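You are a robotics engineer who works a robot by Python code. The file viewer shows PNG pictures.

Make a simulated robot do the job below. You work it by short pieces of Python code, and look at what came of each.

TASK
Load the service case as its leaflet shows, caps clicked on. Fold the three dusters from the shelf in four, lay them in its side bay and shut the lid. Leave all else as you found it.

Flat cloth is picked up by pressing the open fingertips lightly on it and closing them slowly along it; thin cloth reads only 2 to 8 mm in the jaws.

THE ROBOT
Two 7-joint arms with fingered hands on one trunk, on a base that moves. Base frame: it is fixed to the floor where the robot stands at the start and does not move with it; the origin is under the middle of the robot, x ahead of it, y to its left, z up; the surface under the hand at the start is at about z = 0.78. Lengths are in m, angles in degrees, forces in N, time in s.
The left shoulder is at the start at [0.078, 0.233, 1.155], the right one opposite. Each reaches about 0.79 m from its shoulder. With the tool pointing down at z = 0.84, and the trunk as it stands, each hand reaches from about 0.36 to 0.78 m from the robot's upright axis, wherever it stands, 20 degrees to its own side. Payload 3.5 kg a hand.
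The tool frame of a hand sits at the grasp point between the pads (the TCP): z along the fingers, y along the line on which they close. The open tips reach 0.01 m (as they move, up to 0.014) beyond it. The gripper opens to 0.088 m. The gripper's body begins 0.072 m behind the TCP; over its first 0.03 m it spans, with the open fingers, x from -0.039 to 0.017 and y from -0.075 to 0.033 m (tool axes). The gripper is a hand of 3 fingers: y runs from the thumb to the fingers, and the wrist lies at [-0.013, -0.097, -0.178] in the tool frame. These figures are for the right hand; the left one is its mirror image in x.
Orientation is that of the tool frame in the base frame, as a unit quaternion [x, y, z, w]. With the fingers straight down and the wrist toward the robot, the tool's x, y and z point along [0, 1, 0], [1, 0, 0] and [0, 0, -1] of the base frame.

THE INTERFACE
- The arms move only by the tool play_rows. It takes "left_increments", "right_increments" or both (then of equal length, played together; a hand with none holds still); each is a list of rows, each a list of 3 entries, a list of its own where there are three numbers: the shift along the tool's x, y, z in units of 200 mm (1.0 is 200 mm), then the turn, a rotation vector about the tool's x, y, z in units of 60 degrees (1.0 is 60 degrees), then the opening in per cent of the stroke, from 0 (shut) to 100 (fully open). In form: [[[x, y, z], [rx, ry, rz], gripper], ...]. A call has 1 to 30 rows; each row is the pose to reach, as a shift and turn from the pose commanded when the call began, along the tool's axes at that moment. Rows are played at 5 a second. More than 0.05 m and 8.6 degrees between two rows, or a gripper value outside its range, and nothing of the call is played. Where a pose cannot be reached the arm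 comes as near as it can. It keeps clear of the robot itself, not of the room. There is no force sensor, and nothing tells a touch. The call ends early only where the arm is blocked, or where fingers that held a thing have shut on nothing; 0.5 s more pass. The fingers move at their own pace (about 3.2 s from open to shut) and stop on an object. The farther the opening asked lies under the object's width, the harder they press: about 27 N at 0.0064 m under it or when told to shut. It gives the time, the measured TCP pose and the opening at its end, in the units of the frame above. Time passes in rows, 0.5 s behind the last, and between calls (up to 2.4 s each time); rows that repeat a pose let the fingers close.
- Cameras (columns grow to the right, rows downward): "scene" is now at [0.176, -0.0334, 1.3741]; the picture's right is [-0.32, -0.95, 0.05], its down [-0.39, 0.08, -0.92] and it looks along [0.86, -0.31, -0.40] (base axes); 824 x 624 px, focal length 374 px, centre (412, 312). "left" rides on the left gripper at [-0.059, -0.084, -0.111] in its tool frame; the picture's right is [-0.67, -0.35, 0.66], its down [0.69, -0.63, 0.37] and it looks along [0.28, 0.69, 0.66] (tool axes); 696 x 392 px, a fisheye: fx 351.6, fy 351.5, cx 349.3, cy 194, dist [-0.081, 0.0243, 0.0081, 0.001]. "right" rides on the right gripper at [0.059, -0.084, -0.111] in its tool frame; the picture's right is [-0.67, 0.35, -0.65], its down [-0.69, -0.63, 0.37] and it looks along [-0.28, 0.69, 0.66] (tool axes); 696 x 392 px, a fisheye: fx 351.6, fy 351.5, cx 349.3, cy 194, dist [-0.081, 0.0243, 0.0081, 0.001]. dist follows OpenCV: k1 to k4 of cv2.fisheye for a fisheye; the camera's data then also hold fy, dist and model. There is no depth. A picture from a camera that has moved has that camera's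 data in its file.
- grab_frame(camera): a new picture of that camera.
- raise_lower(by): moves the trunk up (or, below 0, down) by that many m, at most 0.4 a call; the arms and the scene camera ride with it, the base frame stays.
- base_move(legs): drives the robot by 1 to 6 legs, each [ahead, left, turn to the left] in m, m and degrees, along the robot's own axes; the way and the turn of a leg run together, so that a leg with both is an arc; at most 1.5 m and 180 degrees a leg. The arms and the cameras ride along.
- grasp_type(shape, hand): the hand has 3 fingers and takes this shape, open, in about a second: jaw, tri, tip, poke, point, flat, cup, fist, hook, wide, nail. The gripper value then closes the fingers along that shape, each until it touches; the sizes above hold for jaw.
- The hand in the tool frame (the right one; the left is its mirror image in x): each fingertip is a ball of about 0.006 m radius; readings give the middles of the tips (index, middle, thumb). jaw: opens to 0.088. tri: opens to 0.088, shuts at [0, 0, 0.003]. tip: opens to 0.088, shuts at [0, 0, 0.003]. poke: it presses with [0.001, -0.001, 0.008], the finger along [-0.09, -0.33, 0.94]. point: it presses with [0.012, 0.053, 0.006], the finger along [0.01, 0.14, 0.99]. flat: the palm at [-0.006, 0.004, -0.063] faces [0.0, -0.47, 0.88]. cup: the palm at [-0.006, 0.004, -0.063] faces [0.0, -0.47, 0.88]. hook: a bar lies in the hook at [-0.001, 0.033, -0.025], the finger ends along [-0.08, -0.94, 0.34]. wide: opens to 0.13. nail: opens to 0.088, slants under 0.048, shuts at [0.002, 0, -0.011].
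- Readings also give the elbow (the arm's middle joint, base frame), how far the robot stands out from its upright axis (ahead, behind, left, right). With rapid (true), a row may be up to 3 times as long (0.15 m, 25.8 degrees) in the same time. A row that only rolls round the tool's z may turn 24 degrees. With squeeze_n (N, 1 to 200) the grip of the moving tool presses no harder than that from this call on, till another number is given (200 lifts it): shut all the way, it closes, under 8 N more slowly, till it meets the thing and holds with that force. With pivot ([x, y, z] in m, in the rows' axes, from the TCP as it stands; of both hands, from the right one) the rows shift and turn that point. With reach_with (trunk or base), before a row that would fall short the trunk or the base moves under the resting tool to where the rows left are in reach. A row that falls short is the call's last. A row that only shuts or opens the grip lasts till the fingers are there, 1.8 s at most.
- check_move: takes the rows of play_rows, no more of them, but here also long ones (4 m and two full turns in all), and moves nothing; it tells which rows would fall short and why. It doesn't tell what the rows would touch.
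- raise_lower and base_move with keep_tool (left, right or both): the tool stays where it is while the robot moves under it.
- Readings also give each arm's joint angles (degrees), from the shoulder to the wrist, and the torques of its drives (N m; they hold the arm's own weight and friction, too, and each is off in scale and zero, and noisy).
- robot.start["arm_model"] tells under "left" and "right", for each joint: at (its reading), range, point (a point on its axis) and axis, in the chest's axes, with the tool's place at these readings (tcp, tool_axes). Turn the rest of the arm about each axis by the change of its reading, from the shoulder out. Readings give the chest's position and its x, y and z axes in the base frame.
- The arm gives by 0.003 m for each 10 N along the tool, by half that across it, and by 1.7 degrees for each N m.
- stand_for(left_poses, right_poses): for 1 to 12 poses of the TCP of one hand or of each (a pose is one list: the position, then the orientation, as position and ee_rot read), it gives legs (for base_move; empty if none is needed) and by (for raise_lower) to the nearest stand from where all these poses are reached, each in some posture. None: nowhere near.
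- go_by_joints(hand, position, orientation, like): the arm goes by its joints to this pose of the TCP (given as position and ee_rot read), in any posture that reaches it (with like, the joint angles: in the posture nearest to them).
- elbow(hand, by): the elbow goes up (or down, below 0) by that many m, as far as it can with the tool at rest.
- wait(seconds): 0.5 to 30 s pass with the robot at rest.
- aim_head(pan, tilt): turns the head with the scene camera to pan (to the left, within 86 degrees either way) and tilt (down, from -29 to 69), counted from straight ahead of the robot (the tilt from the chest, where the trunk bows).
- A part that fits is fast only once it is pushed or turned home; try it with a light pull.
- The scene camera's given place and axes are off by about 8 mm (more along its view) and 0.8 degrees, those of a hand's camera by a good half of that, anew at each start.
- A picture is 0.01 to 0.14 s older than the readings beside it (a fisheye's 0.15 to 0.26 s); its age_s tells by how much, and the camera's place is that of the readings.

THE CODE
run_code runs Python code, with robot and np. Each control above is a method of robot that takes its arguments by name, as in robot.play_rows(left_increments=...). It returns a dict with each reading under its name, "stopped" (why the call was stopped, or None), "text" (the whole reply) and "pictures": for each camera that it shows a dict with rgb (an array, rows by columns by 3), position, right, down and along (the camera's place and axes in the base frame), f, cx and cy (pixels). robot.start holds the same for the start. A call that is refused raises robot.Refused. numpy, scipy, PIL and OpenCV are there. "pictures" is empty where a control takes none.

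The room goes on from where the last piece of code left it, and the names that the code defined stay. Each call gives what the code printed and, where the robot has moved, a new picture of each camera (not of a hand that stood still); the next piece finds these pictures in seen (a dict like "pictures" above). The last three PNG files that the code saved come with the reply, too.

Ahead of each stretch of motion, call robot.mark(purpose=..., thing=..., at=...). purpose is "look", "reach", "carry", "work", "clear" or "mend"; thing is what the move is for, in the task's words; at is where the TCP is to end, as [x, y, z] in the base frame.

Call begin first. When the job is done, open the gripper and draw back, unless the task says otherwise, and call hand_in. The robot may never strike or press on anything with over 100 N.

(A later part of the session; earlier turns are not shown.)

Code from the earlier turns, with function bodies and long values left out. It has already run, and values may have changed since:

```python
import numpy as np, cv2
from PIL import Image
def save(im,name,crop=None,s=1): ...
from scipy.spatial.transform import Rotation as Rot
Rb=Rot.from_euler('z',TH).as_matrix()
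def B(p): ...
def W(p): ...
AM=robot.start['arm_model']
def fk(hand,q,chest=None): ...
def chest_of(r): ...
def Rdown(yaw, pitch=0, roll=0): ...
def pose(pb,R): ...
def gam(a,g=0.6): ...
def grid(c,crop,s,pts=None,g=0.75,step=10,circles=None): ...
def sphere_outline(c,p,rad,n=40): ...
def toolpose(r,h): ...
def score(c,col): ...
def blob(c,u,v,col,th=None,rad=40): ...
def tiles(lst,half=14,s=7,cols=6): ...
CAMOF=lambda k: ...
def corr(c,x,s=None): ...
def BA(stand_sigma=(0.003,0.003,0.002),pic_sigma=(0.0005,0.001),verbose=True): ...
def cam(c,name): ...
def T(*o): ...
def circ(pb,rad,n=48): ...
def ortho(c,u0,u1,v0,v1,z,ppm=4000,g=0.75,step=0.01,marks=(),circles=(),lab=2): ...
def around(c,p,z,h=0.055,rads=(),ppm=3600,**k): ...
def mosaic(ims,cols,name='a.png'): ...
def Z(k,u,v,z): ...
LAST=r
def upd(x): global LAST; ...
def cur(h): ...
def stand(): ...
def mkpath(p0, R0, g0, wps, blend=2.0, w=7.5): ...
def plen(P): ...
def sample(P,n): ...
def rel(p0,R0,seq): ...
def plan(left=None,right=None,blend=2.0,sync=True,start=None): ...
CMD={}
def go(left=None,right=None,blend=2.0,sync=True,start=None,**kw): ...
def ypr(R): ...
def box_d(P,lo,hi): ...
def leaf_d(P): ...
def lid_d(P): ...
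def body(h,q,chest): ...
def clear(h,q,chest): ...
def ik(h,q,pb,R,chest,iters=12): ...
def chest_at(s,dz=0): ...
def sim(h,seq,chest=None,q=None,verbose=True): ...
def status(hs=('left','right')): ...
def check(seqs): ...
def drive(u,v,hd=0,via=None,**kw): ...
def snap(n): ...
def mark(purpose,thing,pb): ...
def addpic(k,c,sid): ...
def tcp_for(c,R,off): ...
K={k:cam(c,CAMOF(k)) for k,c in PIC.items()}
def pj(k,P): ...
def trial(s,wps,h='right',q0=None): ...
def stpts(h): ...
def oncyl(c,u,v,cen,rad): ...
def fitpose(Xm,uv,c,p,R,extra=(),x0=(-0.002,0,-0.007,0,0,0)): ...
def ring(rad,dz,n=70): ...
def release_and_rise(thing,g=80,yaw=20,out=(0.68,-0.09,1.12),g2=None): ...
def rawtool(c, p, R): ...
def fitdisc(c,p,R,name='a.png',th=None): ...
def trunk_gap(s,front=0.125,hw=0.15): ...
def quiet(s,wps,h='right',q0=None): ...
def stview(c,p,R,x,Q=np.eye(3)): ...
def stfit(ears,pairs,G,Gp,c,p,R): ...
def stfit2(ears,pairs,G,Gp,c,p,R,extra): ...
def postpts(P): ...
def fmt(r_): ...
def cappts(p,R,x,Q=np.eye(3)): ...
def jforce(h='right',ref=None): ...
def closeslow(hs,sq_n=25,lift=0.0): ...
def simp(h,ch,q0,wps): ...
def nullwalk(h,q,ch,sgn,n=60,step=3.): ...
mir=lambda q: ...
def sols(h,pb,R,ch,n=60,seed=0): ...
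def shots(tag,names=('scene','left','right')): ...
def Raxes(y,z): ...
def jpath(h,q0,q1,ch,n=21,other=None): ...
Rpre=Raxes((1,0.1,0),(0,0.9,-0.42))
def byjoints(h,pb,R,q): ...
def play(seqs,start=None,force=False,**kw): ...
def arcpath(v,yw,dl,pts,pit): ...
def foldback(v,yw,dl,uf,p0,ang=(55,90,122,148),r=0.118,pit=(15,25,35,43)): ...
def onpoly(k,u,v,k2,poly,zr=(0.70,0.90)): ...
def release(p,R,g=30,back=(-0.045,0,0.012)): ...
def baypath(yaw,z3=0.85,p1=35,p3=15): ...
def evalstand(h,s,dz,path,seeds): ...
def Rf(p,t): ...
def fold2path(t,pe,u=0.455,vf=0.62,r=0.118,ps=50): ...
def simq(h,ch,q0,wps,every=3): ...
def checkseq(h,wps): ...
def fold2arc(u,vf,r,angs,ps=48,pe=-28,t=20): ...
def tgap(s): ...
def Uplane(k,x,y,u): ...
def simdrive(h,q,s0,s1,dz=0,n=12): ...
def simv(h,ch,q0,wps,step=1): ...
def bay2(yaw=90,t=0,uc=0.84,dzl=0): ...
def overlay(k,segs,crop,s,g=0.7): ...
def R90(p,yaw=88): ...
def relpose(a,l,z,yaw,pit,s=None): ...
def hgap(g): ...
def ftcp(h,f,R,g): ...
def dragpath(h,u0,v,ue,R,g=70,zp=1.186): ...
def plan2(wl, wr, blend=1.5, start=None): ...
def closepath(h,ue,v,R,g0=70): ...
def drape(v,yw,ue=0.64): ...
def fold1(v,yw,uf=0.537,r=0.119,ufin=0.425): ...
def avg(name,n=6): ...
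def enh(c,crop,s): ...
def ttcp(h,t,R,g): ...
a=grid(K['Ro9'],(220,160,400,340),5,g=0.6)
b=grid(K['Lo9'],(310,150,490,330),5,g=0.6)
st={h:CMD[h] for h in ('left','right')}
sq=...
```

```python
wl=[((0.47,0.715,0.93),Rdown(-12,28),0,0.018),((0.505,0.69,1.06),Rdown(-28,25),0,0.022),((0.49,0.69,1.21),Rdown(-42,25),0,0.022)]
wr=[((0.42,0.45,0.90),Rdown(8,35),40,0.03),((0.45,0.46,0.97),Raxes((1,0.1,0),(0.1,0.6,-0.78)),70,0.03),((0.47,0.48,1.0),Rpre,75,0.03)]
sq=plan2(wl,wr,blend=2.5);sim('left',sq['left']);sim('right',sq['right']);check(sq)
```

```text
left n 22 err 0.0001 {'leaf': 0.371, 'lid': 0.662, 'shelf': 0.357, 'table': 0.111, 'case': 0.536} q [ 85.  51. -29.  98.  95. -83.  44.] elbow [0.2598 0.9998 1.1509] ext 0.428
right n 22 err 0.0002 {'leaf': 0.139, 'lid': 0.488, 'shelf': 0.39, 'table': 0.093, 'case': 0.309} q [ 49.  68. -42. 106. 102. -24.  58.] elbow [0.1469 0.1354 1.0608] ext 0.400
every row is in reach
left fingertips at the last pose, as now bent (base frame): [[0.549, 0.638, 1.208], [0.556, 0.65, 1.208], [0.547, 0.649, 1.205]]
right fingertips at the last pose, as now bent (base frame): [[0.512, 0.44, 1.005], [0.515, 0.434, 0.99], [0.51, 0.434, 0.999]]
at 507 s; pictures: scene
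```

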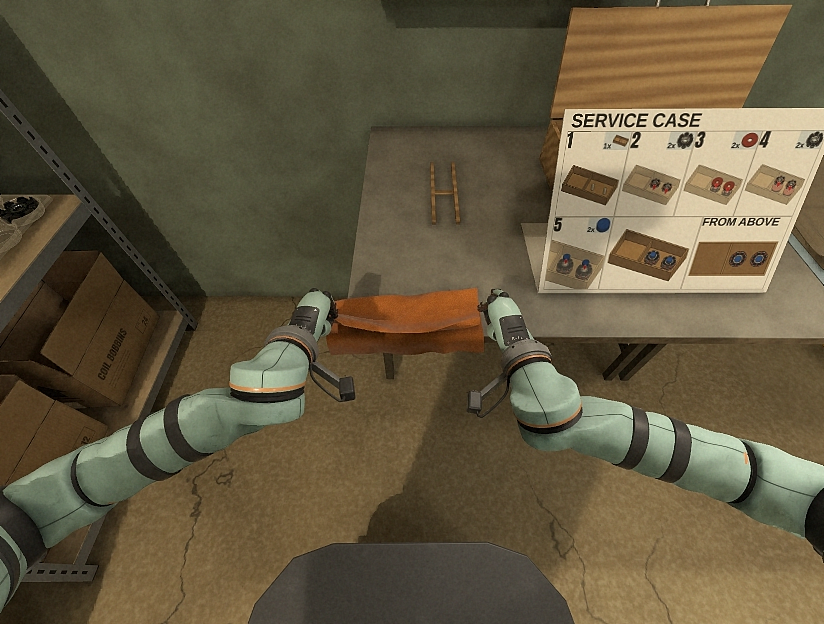

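```python
mark('mend','orange duster',(0.49,0.69,1.21))
x=play(sq);status()
```

```text
t 512.8 stand [-0.0863  0.6224 -0.4   ] travel [-0.213, 0.241] out [0.62, 0.26, 0.46, 0.56]
left [0.4896 0.6916 1.2103] ypr [-41.5  25.3  -0.2] gap 0.0 elbow [0.2571 1.0034 1.153 ] q [84.6, 51.4, -29.2, 99.7, 95.3, -83.0, 44.9]
   tips [[-0.005, 0.0028, 0.0035], [0.0084, 0.0001, 0.0026], [0.0028, -0.0073, 0.003]] {'leaf': 0.446, 'lid': 0.713, 'shelf': 0.378, 'table': 0.422, 'case': 0.638}
right [0.4695 0.4795 1.0003] ypr [ 0.7  2.3 65.1] gap 0.0647 elbow [0.1435 0.1336 1.062 ] q [48.6, 68.2, -41.4, 107.2, 99.0, -23.7, 60.4]
   tips [[0.0049, 0.0376, 0.0031], [-0.0088, 0.0382, 0.0028], [0.0003, -0.0396, 0.0026]] {'leaf': 0.144, 'lid': 0.493, 'shelf': 0.393, 'table': 0.216, 'case': 0.313}
at 513 s; pictures: scene, right, left
```

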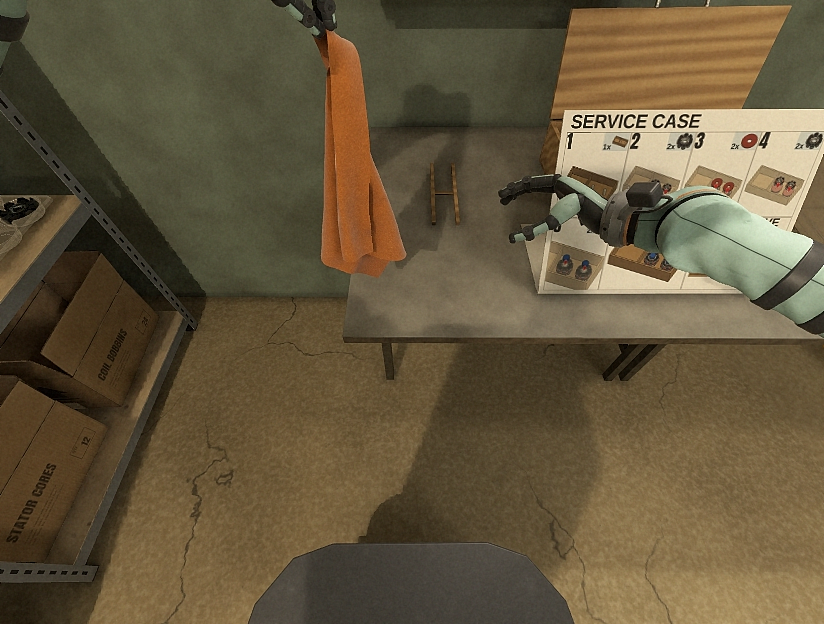

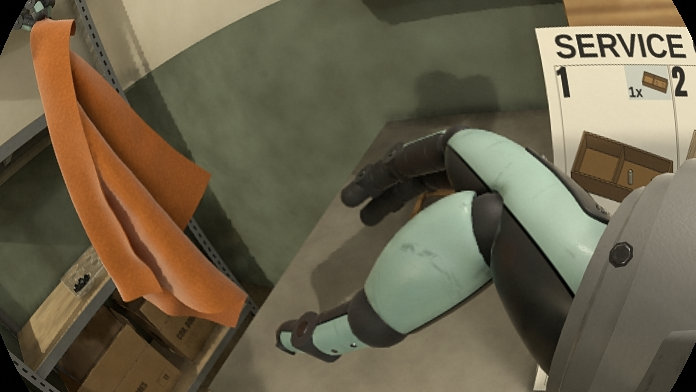

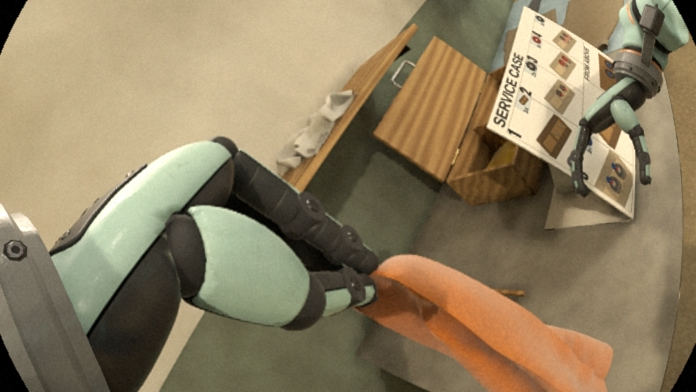

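```python
shots('o11')
Image.fromarray(grid(K['Co11'],(290,10,420,290),3.8,g=0.7)).save('a.png')
Image.fromarray(grid(K['Ro11'],(10,0,270,345),3.1,g=0.7)).save('b.png')
Image.fromarray(grid(K['Lo11'],(330,230,640,392),4,g=0.7)).save('c.png')
```

```text
at 516 s; pictures: a.png, b.png, c.png
```

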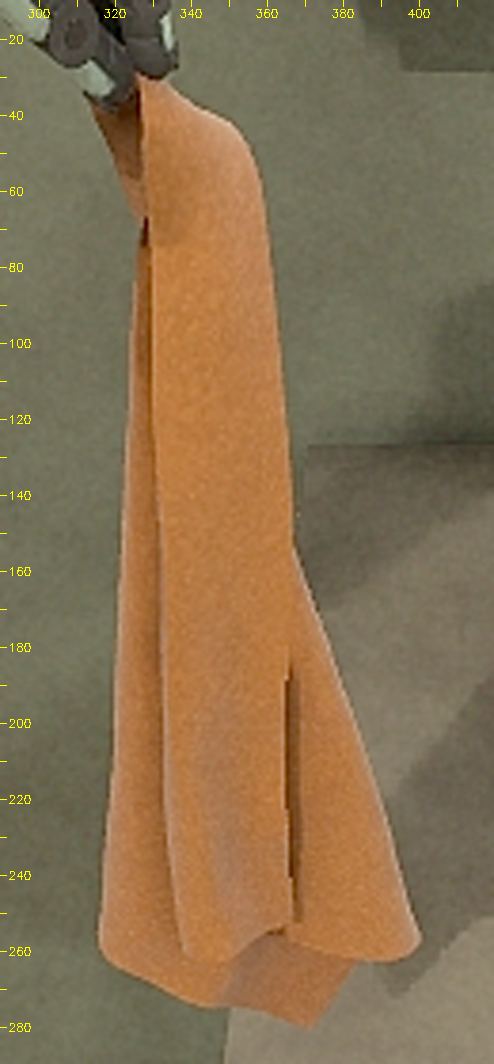

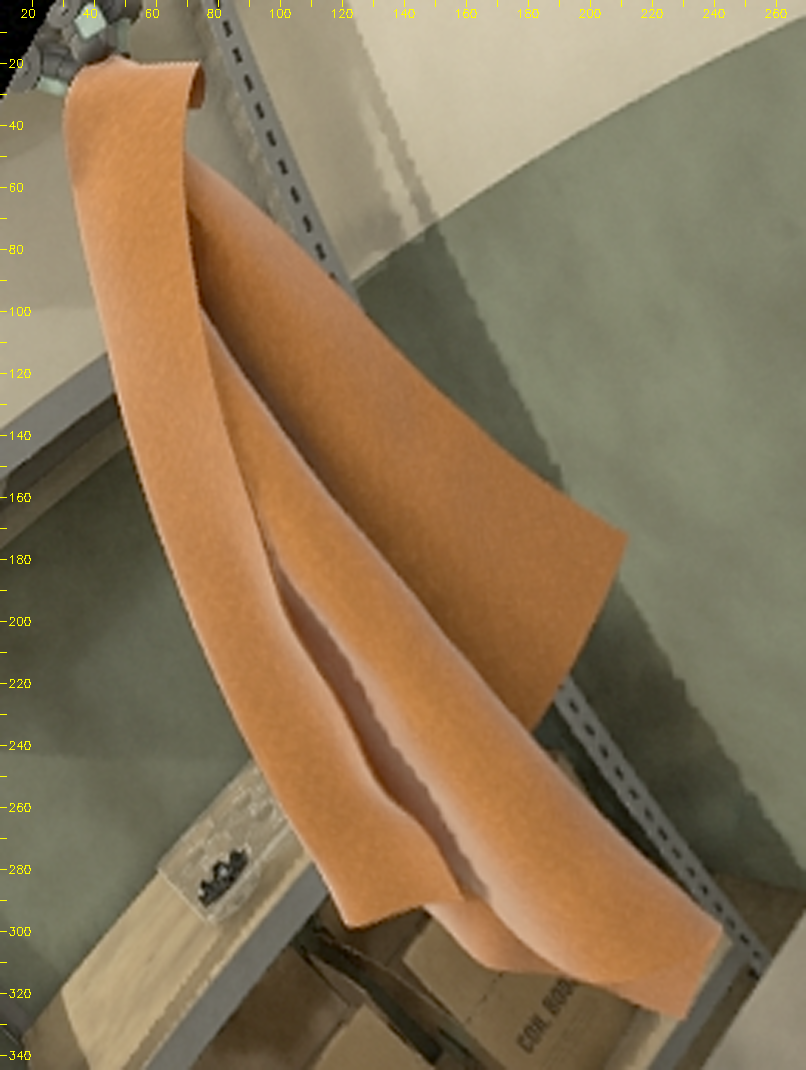

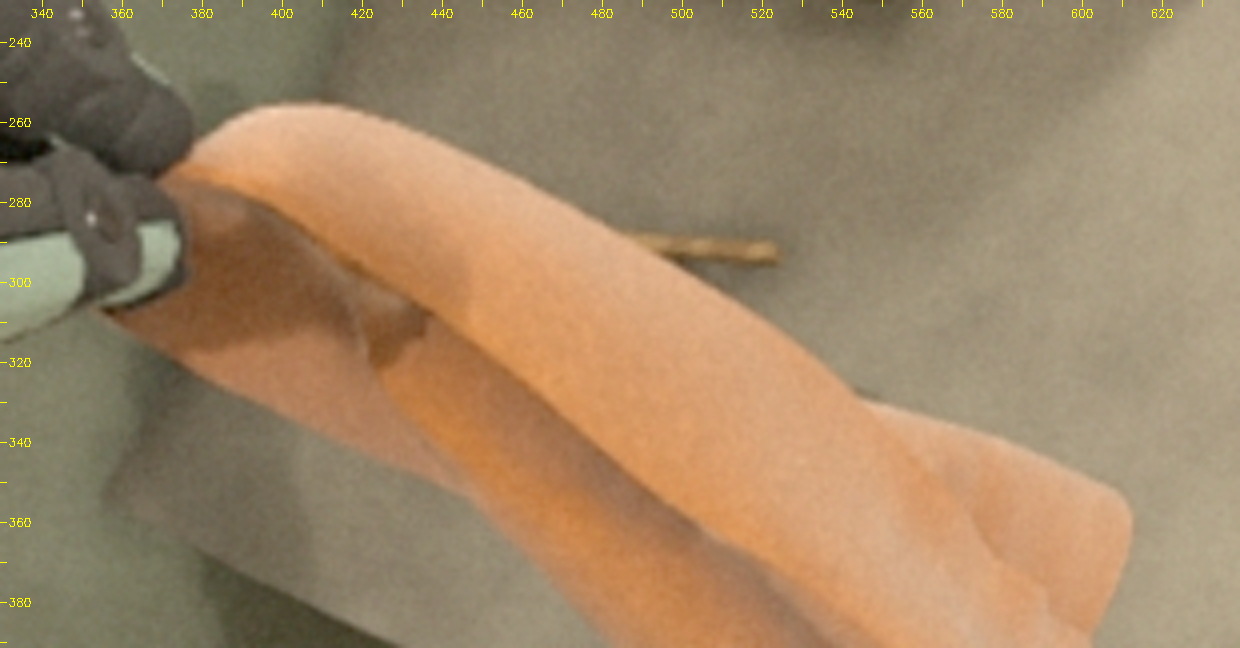

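```python
pl=cur('left')[0]
print('TR',T(('Ro11',160,288),('Co11',366,254)),'fold corner',T(('Ro11',122,298),('Co11',339,261)))
print('bottom',T(('Ro11',230,328),('Co11',371,279)),'flute',T(('Ro11',241,300),('Co11',400,257),('Lo11',611,357)),'TL?',T(('Ro11',73,21),('Co11',354,46)))
print(T(('Ro11',230,328),('Co11',390,262)),T(('Ro11',190,314),('Co11',371,279)))
o=B(np.array(K['Ro11']['position']));d=Z('Ro11',212,173,0.9)-o;d/=np.linalg.norm(d)
for t in np.arange(0.25,0.55,0.03):
    P=o+d*t;print(np.round(P,3),'dist %.3f'%np.linalg.norm(P-pl),np.round(pj(K['Co11'],W(P))),np.round(pj(K['Lo11'],W(P))))
```

```text
TR (array([0.4562, 0.6791, 0.9463]), array([0.0017, 0.0017])) fold corner (array([0.4282, 0.7124, 0.9571]), array([0.0017, 0.0017]))
bottom (array([0.4877, 0.6819, 0.8498]), array([0.0015, 0.0015])) flute (array([0.4828, 0.6304, 0.903 ]), array([0.0118, 0.0044, 0.0151])) TL? (array([0.5072, 0.6682, 1.185 ]), array([0.0008, 0.0008]))
(array([0.4782, 0.6445, 0.8902]), array([0.0094, 0.0094])) (array([0.4575, 0.6782, 0.8983]), array([0.0075, 0.0075]))
[0.518 0.594 1.022] dist 0.214 [425. 180.] [546. 274.]
[0.535 0.617 1.013] dist 0.216 [408. 179.] [528. 301.]
[0.551 0.641 1.004] dist 0.222 [392. 177.] [510. 326.]
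[0.567 0.664 0.994] dist 0.231 [377. 176.] [492. 349.]
[0.584 0.688 0.985] dist 0.244 [362. 175.] [475. 370.]
[0.6   0.711 0.976] dist 0.260 [349. 174.] [459. 388.]
[0.616 0.735 0.967] dist 0.278 [336. 174.] [443. 405.]
[0.633 0.758 0.958] dist 0.298 [324. 173.] [428. 419.]
[0.649 0.781 0.949] dist 0.319 [313. 172.] [415. 432.]
[0.665 0.805 0.94 ] dist 0.342 [302. 171.] [402. 443.]
[0.682 0.828 0.931] dist 0.366 [292. 170.] [391. 454.]
at 516 s; pictures: none, as the robot has not moved
```

```python
import inspect
print(status())
```

```text
t 512.8 stand [-0.0863  0.6224 -0.4   ] travel [-0.213, 0.241] out [0.62, 0.26, 0.46, 0.56]
left [0.4896 0.6916 1.2103] ypr [-41.5  25.3  -0.2] gap 0.0 elbow [0.2571 1.0034 1.153 ] q [84.6, 51.4, -29.2, 99.7, 95.3, -83.0, 44.9]
   tips [[-0.005, 0.0028, 0.0035], [0.0084, 0.0001, 0.0026], [0.0028, -0.0073, 0.003]] {'leaf': 0.446, 'lid': 0.713, 'shelf': 0.378, 'table': 0.422, 'case': 0.638}
right [0.4695 0.4795 1.0003] ypr [ 0.7  2.3 65.1] gap 0.0647 elbow [0.1435 0.1336 1.062 ] q [48.6, 68.2, -41.4, 107.2, 99.0, -23.7, 60.4]
   tips [[0.0049, 0.0376, 0.0031], [-0.0088, 0.0382, 0.0028], [0.0003, -0.0396, 0.0026]] {'leaf': 0.144, 'lid': 0.493, 'shelf': 0.393, 'table': 0.216, 'case': 0.313}
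None
at 516 s; pictures: none, as the robot has not moved
```

```python
shots('n1')
Image.fromarray(gam(K['Cn1']['rgb'],0.8)).resize((1236,936)).save('a.png')
Image.fromarray(gam(K['Rn1']['rgb'],0.8)).resize((1392,784)).save('b.png')
Image.fromarray(gam(K['Ln1']['rgb'],0.8)).resize((1392,784)).save('c.png')
```

```text
at 517 s; pictures: a.png, b.png, c.png
```

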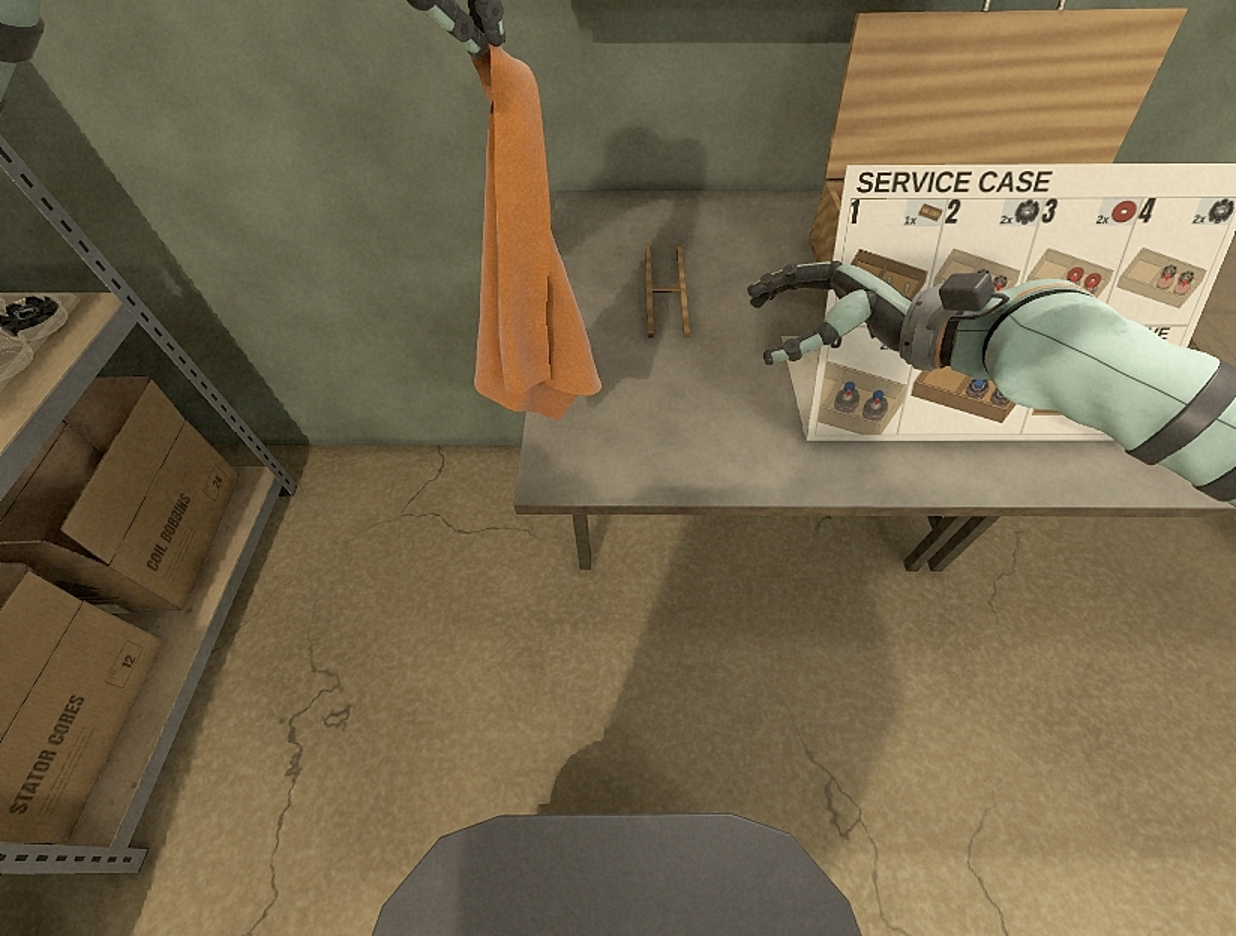

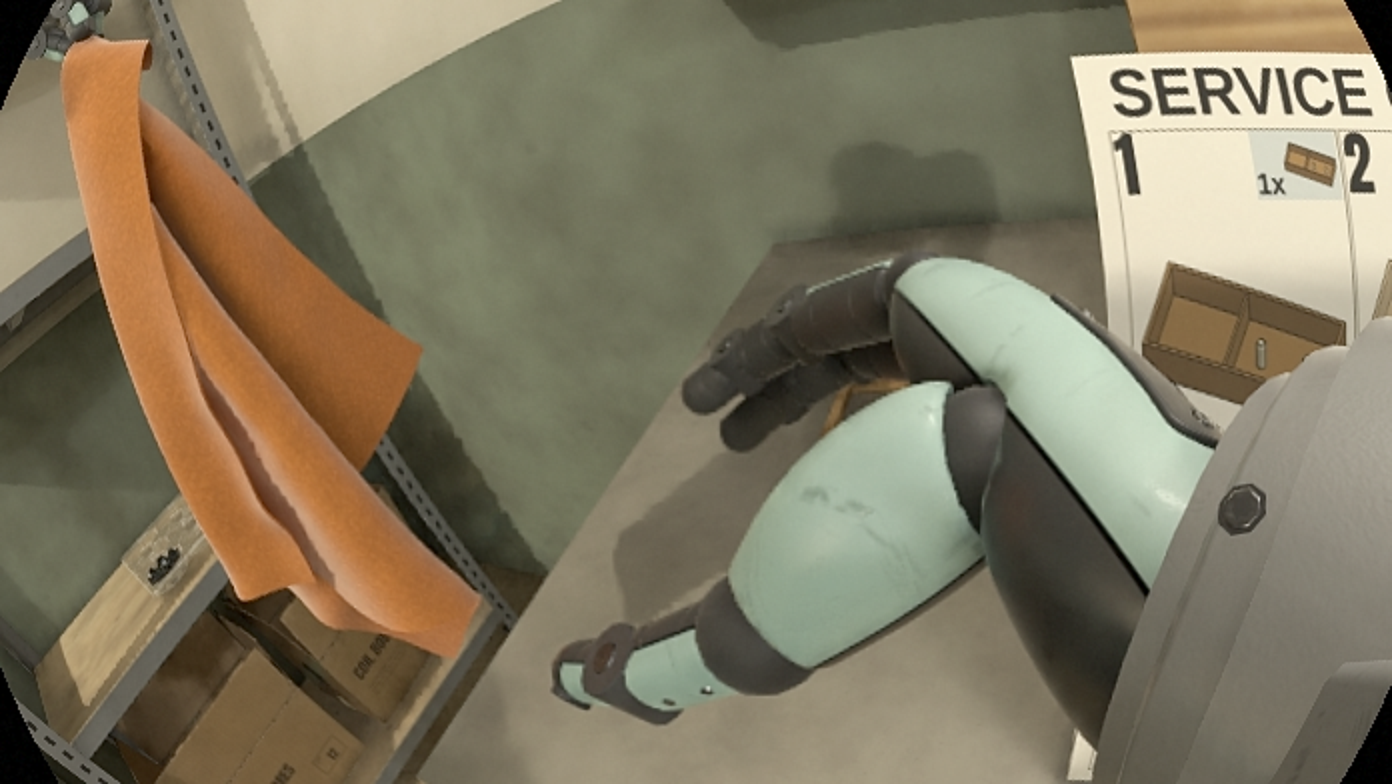

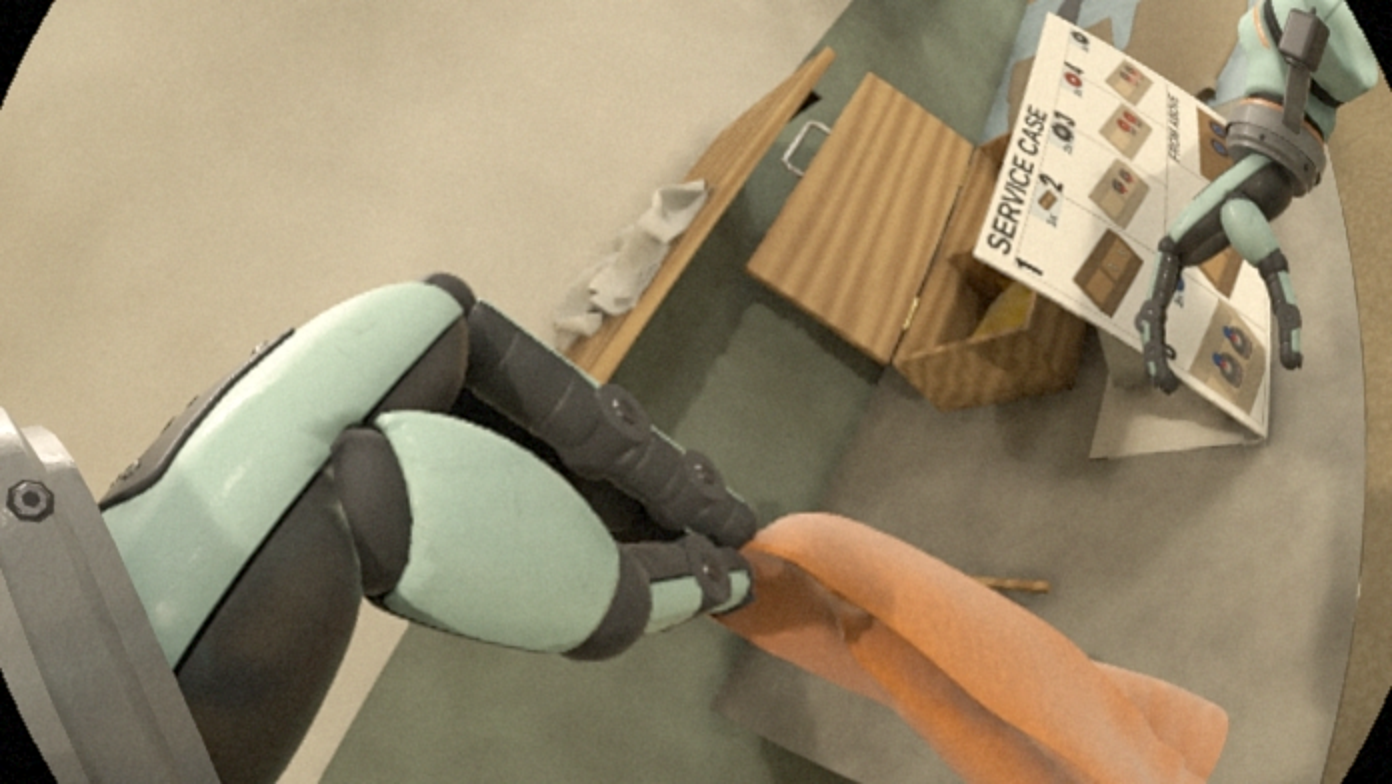

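```python
ch=chest_of(LAST);ql=LAST['left_joint angles'];qr=LAST['right_joint angles']
print(np.array(AM['left']['range']).T)
for p in [(0.48,0.70,1.21),(0.45,0.70,1.21),(0.45,0.70,1.17)]:
  for yw,pt in [(-90,25),(-90,45),(-110,25),(-110,45),(-125,35),(-110,60)]:
    print(p,yw,pt,simp('left',ch,ql,[(p,Rdown(yw,pt),0,0.02)])[1])
print(Rb.T@Rpre)
```

```text
[[ -66.  -23. -147.    2. -164. -164. -172.]
 [ 170.  147.  147.  144.  164.  164.  172.]]
(0.48, 0.7, 1.21) -90 25 err 0.0000 ext 0.530 dq 10 margin J5 18 leaf 0.444 lid 0.695 shelf 0.338 table 0.391 case 0.634 q [  89   41  -22   63  146 -108   -7] elb [0.28 0.95 1.16]
(0.48, 0.7, 1.21) -90 45 err 0.0001 ext 0.515 dq 11 margin J5 18 leaf 0.447 lid 0.702 shelf 0.335 table 0.347 case 0.634 q [ 77  37 -11  70 146 -95 -17] elb [0.27 0.96 1.09]
(0.48, 0.7, 1.21) -110 25 err 0.0110 ext 0.580 dq 11 margin J5 0 leaf 0.431 lid 0.675 shelf 0.297 table 0.390 case 0.620 q [ 101   29  -16   32  164 -144   -8] elb [0.29 0.88 1.2 ]
(0.48, 0.7, 1.21) -110 45 err 0.0113 ext 0.576 dq 12 margin J5 0 leaf 0.433 lid 0.677 shelf 0.278 table 0.356 case 0.617 q [  91   27   -3   36  164 -136  -11] elb [0.3  0.89 1.15]
(0.48, 0.7, 1.21) -125 35 err 0.2726 ext 0.588 dq 23 margin J5 0 leaf 0.429 lid 0.671 shelf 0.267 table 0.378 case 0.616 q [ 102   19   38   20  164 -164   58] elb [0.29 0.85 1.2 ]
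(0.48, 0.7, 1.21) -110 60 err 0.0109 ext 0.571 dq 12 margin J5 0 leaf 0.430 lid 0.675 shelf 0.270 table 0.319 case 0.610 q [  85   23    7   40  164 -129  -13] elb [0.29 0.89 1.11]
(0.45, 0.7, 1.21) -90 25 err 0.0000 ext 0.503 dq 9 margin J5 18 leaf 0.447 lid 0.714 shelf 0.367 table 0.393 case 0.639 q [  85   44  -21   74  146 -104   -3] elb [0.27 0.97 1.14]
(0.45, 0.7, 1.21) -90 45 err 0.0001 ext 0.487 dq 10 margin J5 20 leaf 0.448 lid 0.715 shelf 0.364 table 0.348 case 0.639 q [ 72  40 -10  80 144 -91 -13] elb [0.26 0.98 1.08]
(0.45, 0.7, 1.21) -110 25 err 0.0157 ext 0.553 dq 9 margin J5 0 leaf 0.440 lid 0.695 shelf 0.322 table 0.384 case 0.630 q [  93   35  -20   52  164 -133   -6] elb [0.29 0.92 1.17]
(0.45, 0.7, 1.21) -110 45 err 0.0120 ext 0.548 dq 10 margin J5 0 leaf 0.442 lid 0.696 shelf 0.304 table 0.338 case 0.627 q [  83   31   -7   55  164 -125  -10] elb [0.29 0.92 1.11]
(0.45, 0.7, 1.21) -125 35 err 0.3068 ext 0.584 dq 21 margin J5 0 leaf 0.428 lid 0.676 shelf 0.289 table 0.368 case 0.612 q [ 104   36  -35   27  164 -164    8] elb [0.29 0.9  1.22]
(0.45, 0.7, 1.21) -110 60 err 0.0100 ext 0.542 dq 9 margin J5 0 leaf 0.439 lid 0.695 shelf 0.296 table 0.300 case 0.620 q [  77   25    2   57  164 -118  -13] elb [0.28 0.91 1.07]
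(0.45, 0.7, 1.17) -90 25 err 0.0000 ext 0.490 dq 9 margin J5 21 leaf 0.438 lid 0.706 shelf 0.359 table 0.377 case 0.623 q [  79   44  -21   79  143 -101   -6] elb [0.27 0.98 1.11]
(0.45, 0.7, 1.17) -90 45 err 0.0001 ext 0.479 dq 10 margin J5 21 leaf 0.445 lid 0.714 shelf 0.358 table 0.336 case 0.625 q [ 67  39 -10  83 143 -89 -17] elb [0.25 0.98 1.05]
(0.45, 0.7, 1.17) -110 25 err 0.0051 ext 0.542 dq 9 margin J5 0 leaf 0.423 lid 0.686 shelf 0.308 table 0.371 case 0.609 q [  88   37  -25   58  164 -125  -13] elb [0.29 0.94 1.14]
(0.45, 0.7, 1.17) -110 45 err 0.0104 ext 0.541 dq 10 margin J5 0 leaf 0.426 lid 0.687 shelf 0.297 table 0.323 case 0.605 q [  78   31  -10   58  164 -121  -15] elb [0.28 0.93 1.09]
(0.45, 0.7, 1.17) -125 35 err 0.2556 ext 0.580 dq 19 margin J5 0 leaf 0.412 lid 0.668 shelf 0.273 table 0.348 case 0.592 q [  97   34  -30   32  164 -162    1] elb [0.29 0.9  1.18]
(0.45, 0.7, 1.17) -110 60 err 0.0107 ext 0.539 dq 9 margin J5 0 leaf 0.424 lid 0.685 shelf 0.295 table 0.285 case 0.599 q [  72   25    1   59  164 -119  -17] elb [0.28 0.91 1.05]
[[-0.0423  0.9991  0.    ]
 [ 0.4225  0.0179  0.9062]
 [ 0.9054  0.0383 -0.4229]]
at 517 s; pictures: none, as the robot has not moved
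```

```python
mark('mend','orange duster',(0.47,0.695,1.21))
x=go(left=[((0.47,0.695,1.21),Rdown(-92,27),0,0.012,10)])
upd(robot.wait(seconds=0.5))
status()
shots('n2')
Image.fromarray(grid(K['Cn2'],(270,0,620,330),3)).save('a.png')
Image.fromarray(grid(K['Rn2'],(0,0,420,392),2.5 if False else 3)).save('b.png')
Image.fromarray(gam(K['Ln2']['rgb'],0.8)).resize((1392,784)).save('c.png')
```

```text
t 520.2 stand [-0.0863  0.6224 -0.4   ] travel [-0.213, 0.241] out [0.63, 0.26, 0.41, 0.56]
left [0.4701 0.6953 1.21  ] ypr [-92.3  26.9   0.1] gap 0.0 elbow [0.2796 0.9553 1.148 ] q [87.3, 40.7, -20.8, 66.8, 147.3, -106.9, -7.1]
   tips [[-0.005, 0.0003, 0.0035], [0.0089, -0.0009, 0.0034], [0.0028, -0.0073, 0.003]] {'leaf': 0.447, 'lid': 0.701, 'shelf': 0.349, 'table': 0.386, 'case': 0.637}
right [0.4695 0.4794 1.0002] ypr [ 0.7  2.3 65.1] gap 0.0647 elbow [0.1435 0.1336 1.062 ] q [48.6, 68.2, -41.4, 107.3, 98.9, -23.7, 60.5]
   tips [[0.0049, 0.0376, 0.0031], [-0.0088, 0.0382, 0.0028], [0.0003, -0.0396, 0.0026]] {'leaf': 0.144, 'lid': 0.493, 'shelf': 0.393, 'table': 0.216, 'case': 0.314}
at 520 s; pictures: scene, left, a.png, b.png, c.png
```

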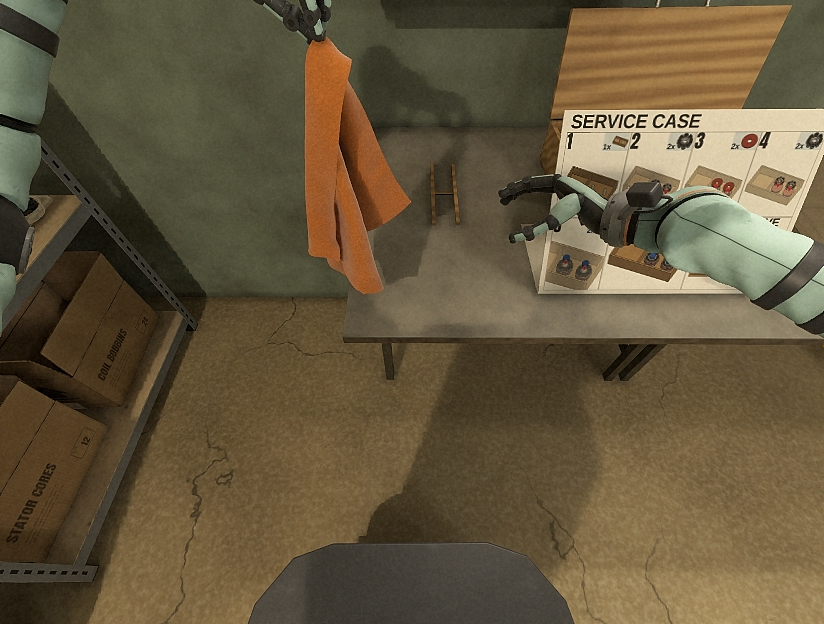

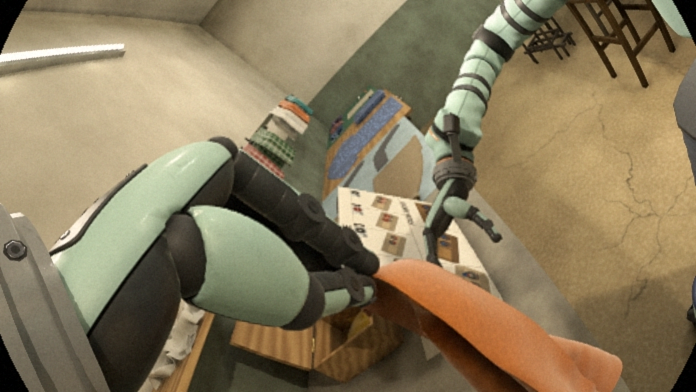

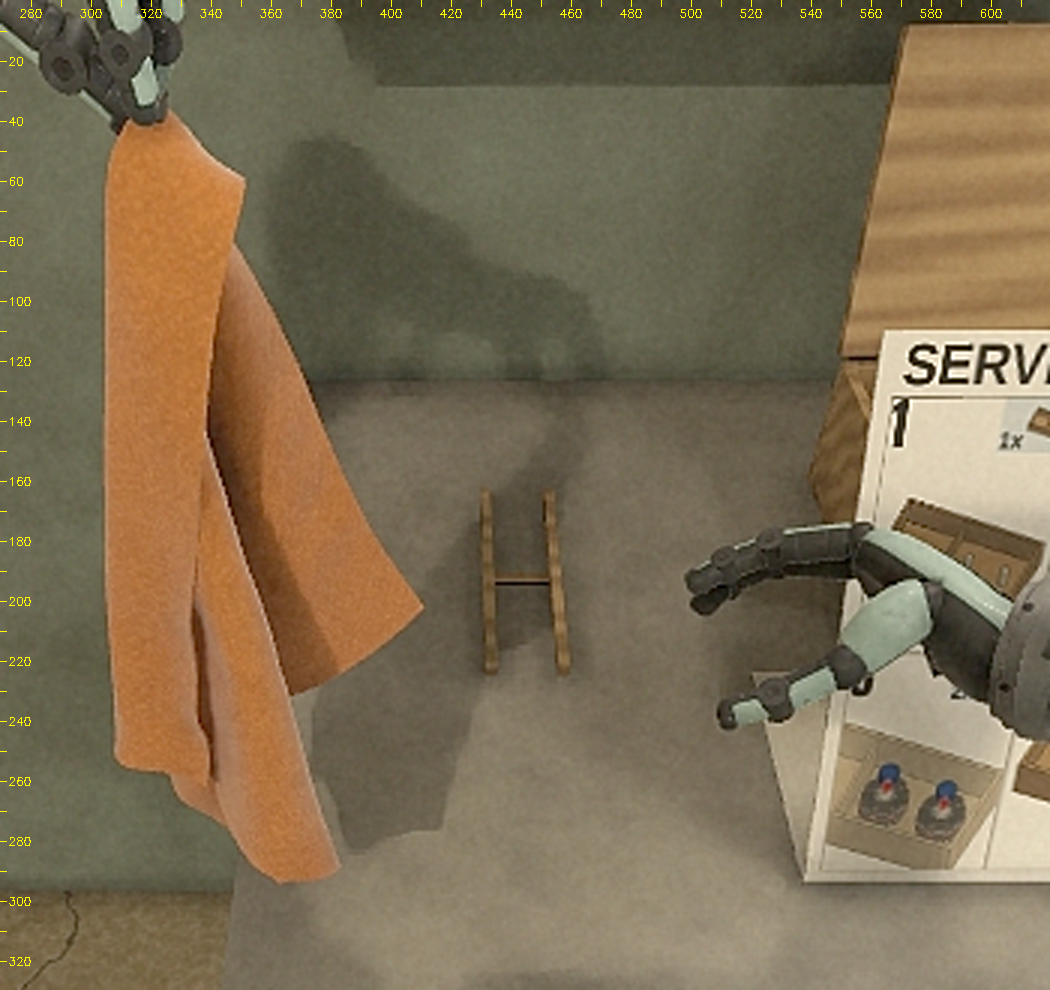

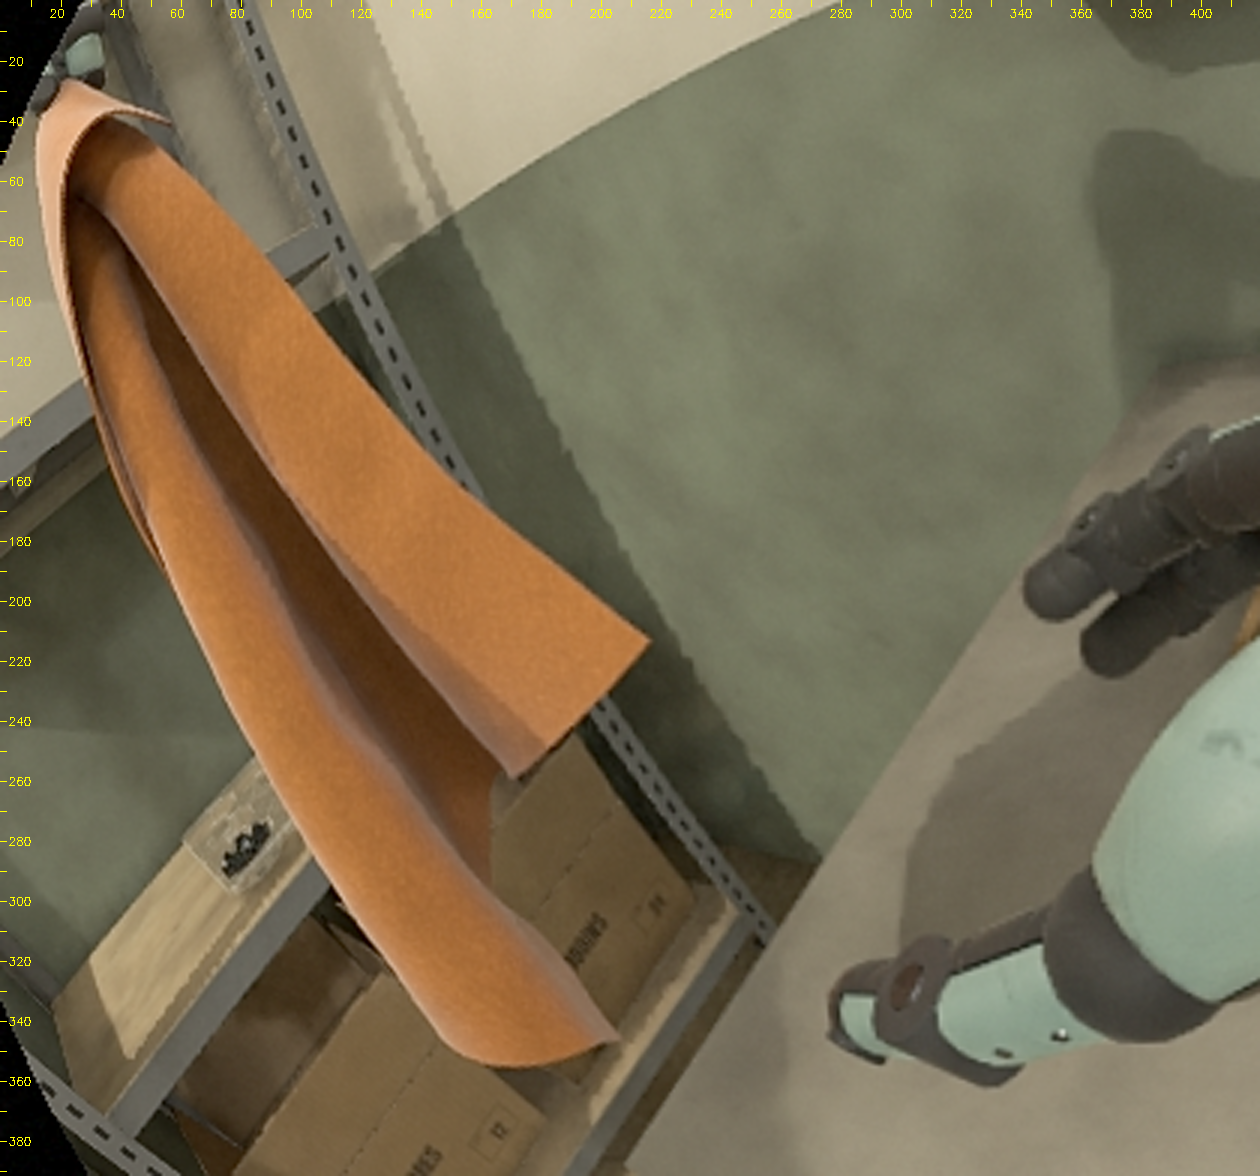

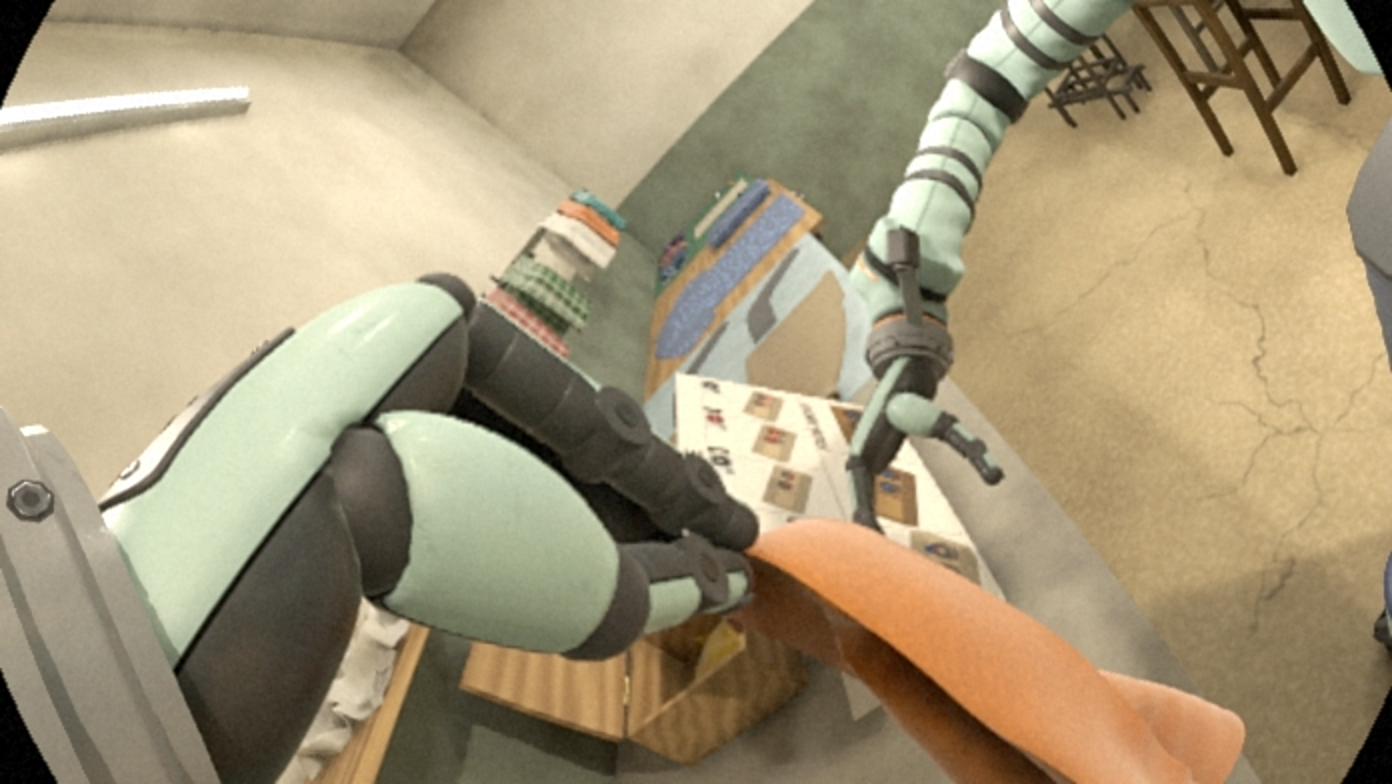

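```python
BL,e=T(('Cn2',410.5,202),('Rn2',216,213));print('BL',BL,e)
print('TL',T(('Cn2',351,59),('Rn2',57,41)))
# edges
def near_on(k1,pt,k2,poly):
    best=None
    for a,b in zip(poly[:-1],poly[1:]):
        for t in np.linspace(0,1,41):
            q=np.array(a)*(1-t)+np.array(b)*t
            p,e=T((k1,*pt),(k2,*q));e=np.max(np.abs(e))
            if best is None or e<best[0]: best=(e,np.round(p,4),q)
    return best
print('lower edge',near_on('Cn2',(385,222),'Rn2',[(216,213),(171,259)]))
print('lower edge',near_on('Cn2',(370,230),'Rn2',[(216,213),(171,259)]))
print('upper edge',near_on('Cn2',(392,175),'Rn2',[(216,213),(160,167),(110,108),(55,50)]))
print('upper edge',near_on('Cn2',(376,139),'Rn2',[(216,213),(160,167),(110,108),(55,50)]))
print('flute',T(('Cn2',383,288),('Rn2',205,346)))
```

```text
BL [0.5164 0.6139 0.9871] [0.0001 0.0001]
TL (array([0.4898, 0.6713, 1.1778]), array([0.0015, 0.0015]))
lower edge (np.float64(0.0), array([0.4934, 0.651 , 0.9706]), array([184.5, 245.2]))
lower edge (np.float64(0.0001), array([0.4881, 0.6732, 0.9605]), array([174.375, 255.55 ]))
upper edge (np.float64(0.0001), array([0.5087, 0.638 , 1.0367]), array([162.8, 169.3]))
upper edge (np.float64(0.0002), array([0.5034, 0.6543, 1.0899]), array([118.75 , 118.325]))
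flute (array([0.444 , 0.6585, 0.8822]), array([0.0005, 0.0005]))
at 520 s; pictures: none, as the robot has not moved
```

```python
def Rz(a): return Rb@Rot.from_euler('z',a,degrees=True).as_matrix()@Rb.T
ch=chest_of(LAST);qr=LAST['right_joint angles']
pg=np.array([0.5046,0.637,0.9995])
for yw in (0,8,15,20):
    Rg=Rz(yw)@Rpre;zt=(Rb.T@Rg)[:,2]
    w=[(pg-0.06*zt,Rg,58,0.022),(pg,Rg,50,0.012)]
    print(yw,simp('right',ch,qr,w)[1])
    q=simp('right',ch,qr,w)[0]
    print('    ',simp('right',ch,q,[((0.49,0.56,1.10),Rdown(5,12,35),0,0.02),((0.47,0.52,1.21),Rdown(5,20),0,0.02)])[1])
```

```text
0 err 0.0002 ext 0.434 dq 6 margin J4 37 leaf 0.142 lid 0.491 shelf 0.351 table 0.213 case 0.314 q [ 62  42 -47  96  63 -34  94] elb [0.23 0.25 1.02]
     err 0.0001 ext 0.431 dq 7 margin J4 35 leaf 0.180 lid 0.514 shelf 0.349 table 0.218 case 0.357 q [ 109   60  -60  108   93 -101   99] elb [0.23 0.23 1.26]
8 err 0.0001 ext 0.455 dq 3 margin J4 37 leaf 0.137 lid 0.479 shelf 0.333 table 0.213 case 0.313 q [ 66  44 -52  90  89 -29  67] elb [0.24 0.24 1.04]
     err 0.0001 ext 0.451 dq 7 margin J4 35 leaf 0.157 lid 0.502 shelf 0.342 table 0.218 case 0.334 q [111  61 -63 108  93 -99  99] elb [0.23 0.23 1.27]
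15 err 0.0002 ext 0.479 dq 5 margin J4 38 leaf 0.122 lid 0.461 shelf 0.318 table 0.213 case 0.295 q [ 65  40 -48  84 110 -37  47] elb [0.24 0.26 1.03]
     err 0.0001 ext 0.471 dq 10 margin J4 35 leaf 0.137 lid 0.481 shelf 0.335 table 0.218 case 0.315 q [113  62 -66 108  93 -96  99] elb [0.22 0.23 1.27]
20 err 0.0001 ext 0.499 dq 6 margin J5 37 leaf 0.104 lid 0.442 shelf 0.307 table 0.213 case 0.279 q [ 65  38 -44  78 119 -45  38] elb [0.25 0.27 1.03]
     err 0.0001 ext 0.486 dq 10 margin J4 34 leaf 0.124 lid 0.465 shelf 0.328 table 0.218 case 0.302 q [114  62 -67 108  93 -96  99] elb [0.22 0.23 1.28]
at 520 s; pictures: none, as the robot has not moved
```

```python
Rg=Rz(18)@Rpre;zt=(Rb.T@Rg)[:,2]
mark('reach','orange duster corner',pg)
x=go(right=[(pg-0.06*zt,Rg,56,0.022),(pg,Rg,46,0.012)],blend=2.5)
status()
shots('n3')
Image.fromarray(grid(K['Cn3'],(290,120,520,310),4)).save('a.png')
Image.fromarray(grid(K['Rn3'],(130,60,520,392),3)).save('b.png')
```

```text
t 524.1 stand [-0.0863  0.6224 -0.4   ] travel [-0.213, 0.241] out [0.65, 0.26, 0.41, 0.44]
left [0.4702 0.696  1.21  ] ypr [-92.3  26.9   0.1] gap 0.0 elbow [0.2806 0.9554 1.148 ] q [87.4, 40.8, -20.7, 67.0, 147.4, -106.9, -6.9]
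   tips [[-0.005, 0.0003, 0.0035], [0.0089, -0.0009, 0.0034], [0.0028, -0.0073, 0.003]] {'leaf': 0.447, 'lid': 0.702, 'shelf': 0.349, 'table': 0.385, 'case': 0.637}
right [0.5042 0.637  0.9998] ypr [19.2  1.9 65. ] gap 0.0409 elbow [0.2454 0.2603 1.031 ] q [65.7, 39.8, -46.3, 82.1, 115.8, -40.9, 42.0]
   tips [[0.0039, 0.0269, 0.003], [-0.0091, 0.0261, 0.0026], [-0.0004, -0.027, 0.003]] {'leaf': 0.127, 'lid': 0.47, 'shelf': 0.333, 'table': 0.216, 'case': 0.305}
at 524 s; pictures: scene, right, a.png, b.png
```

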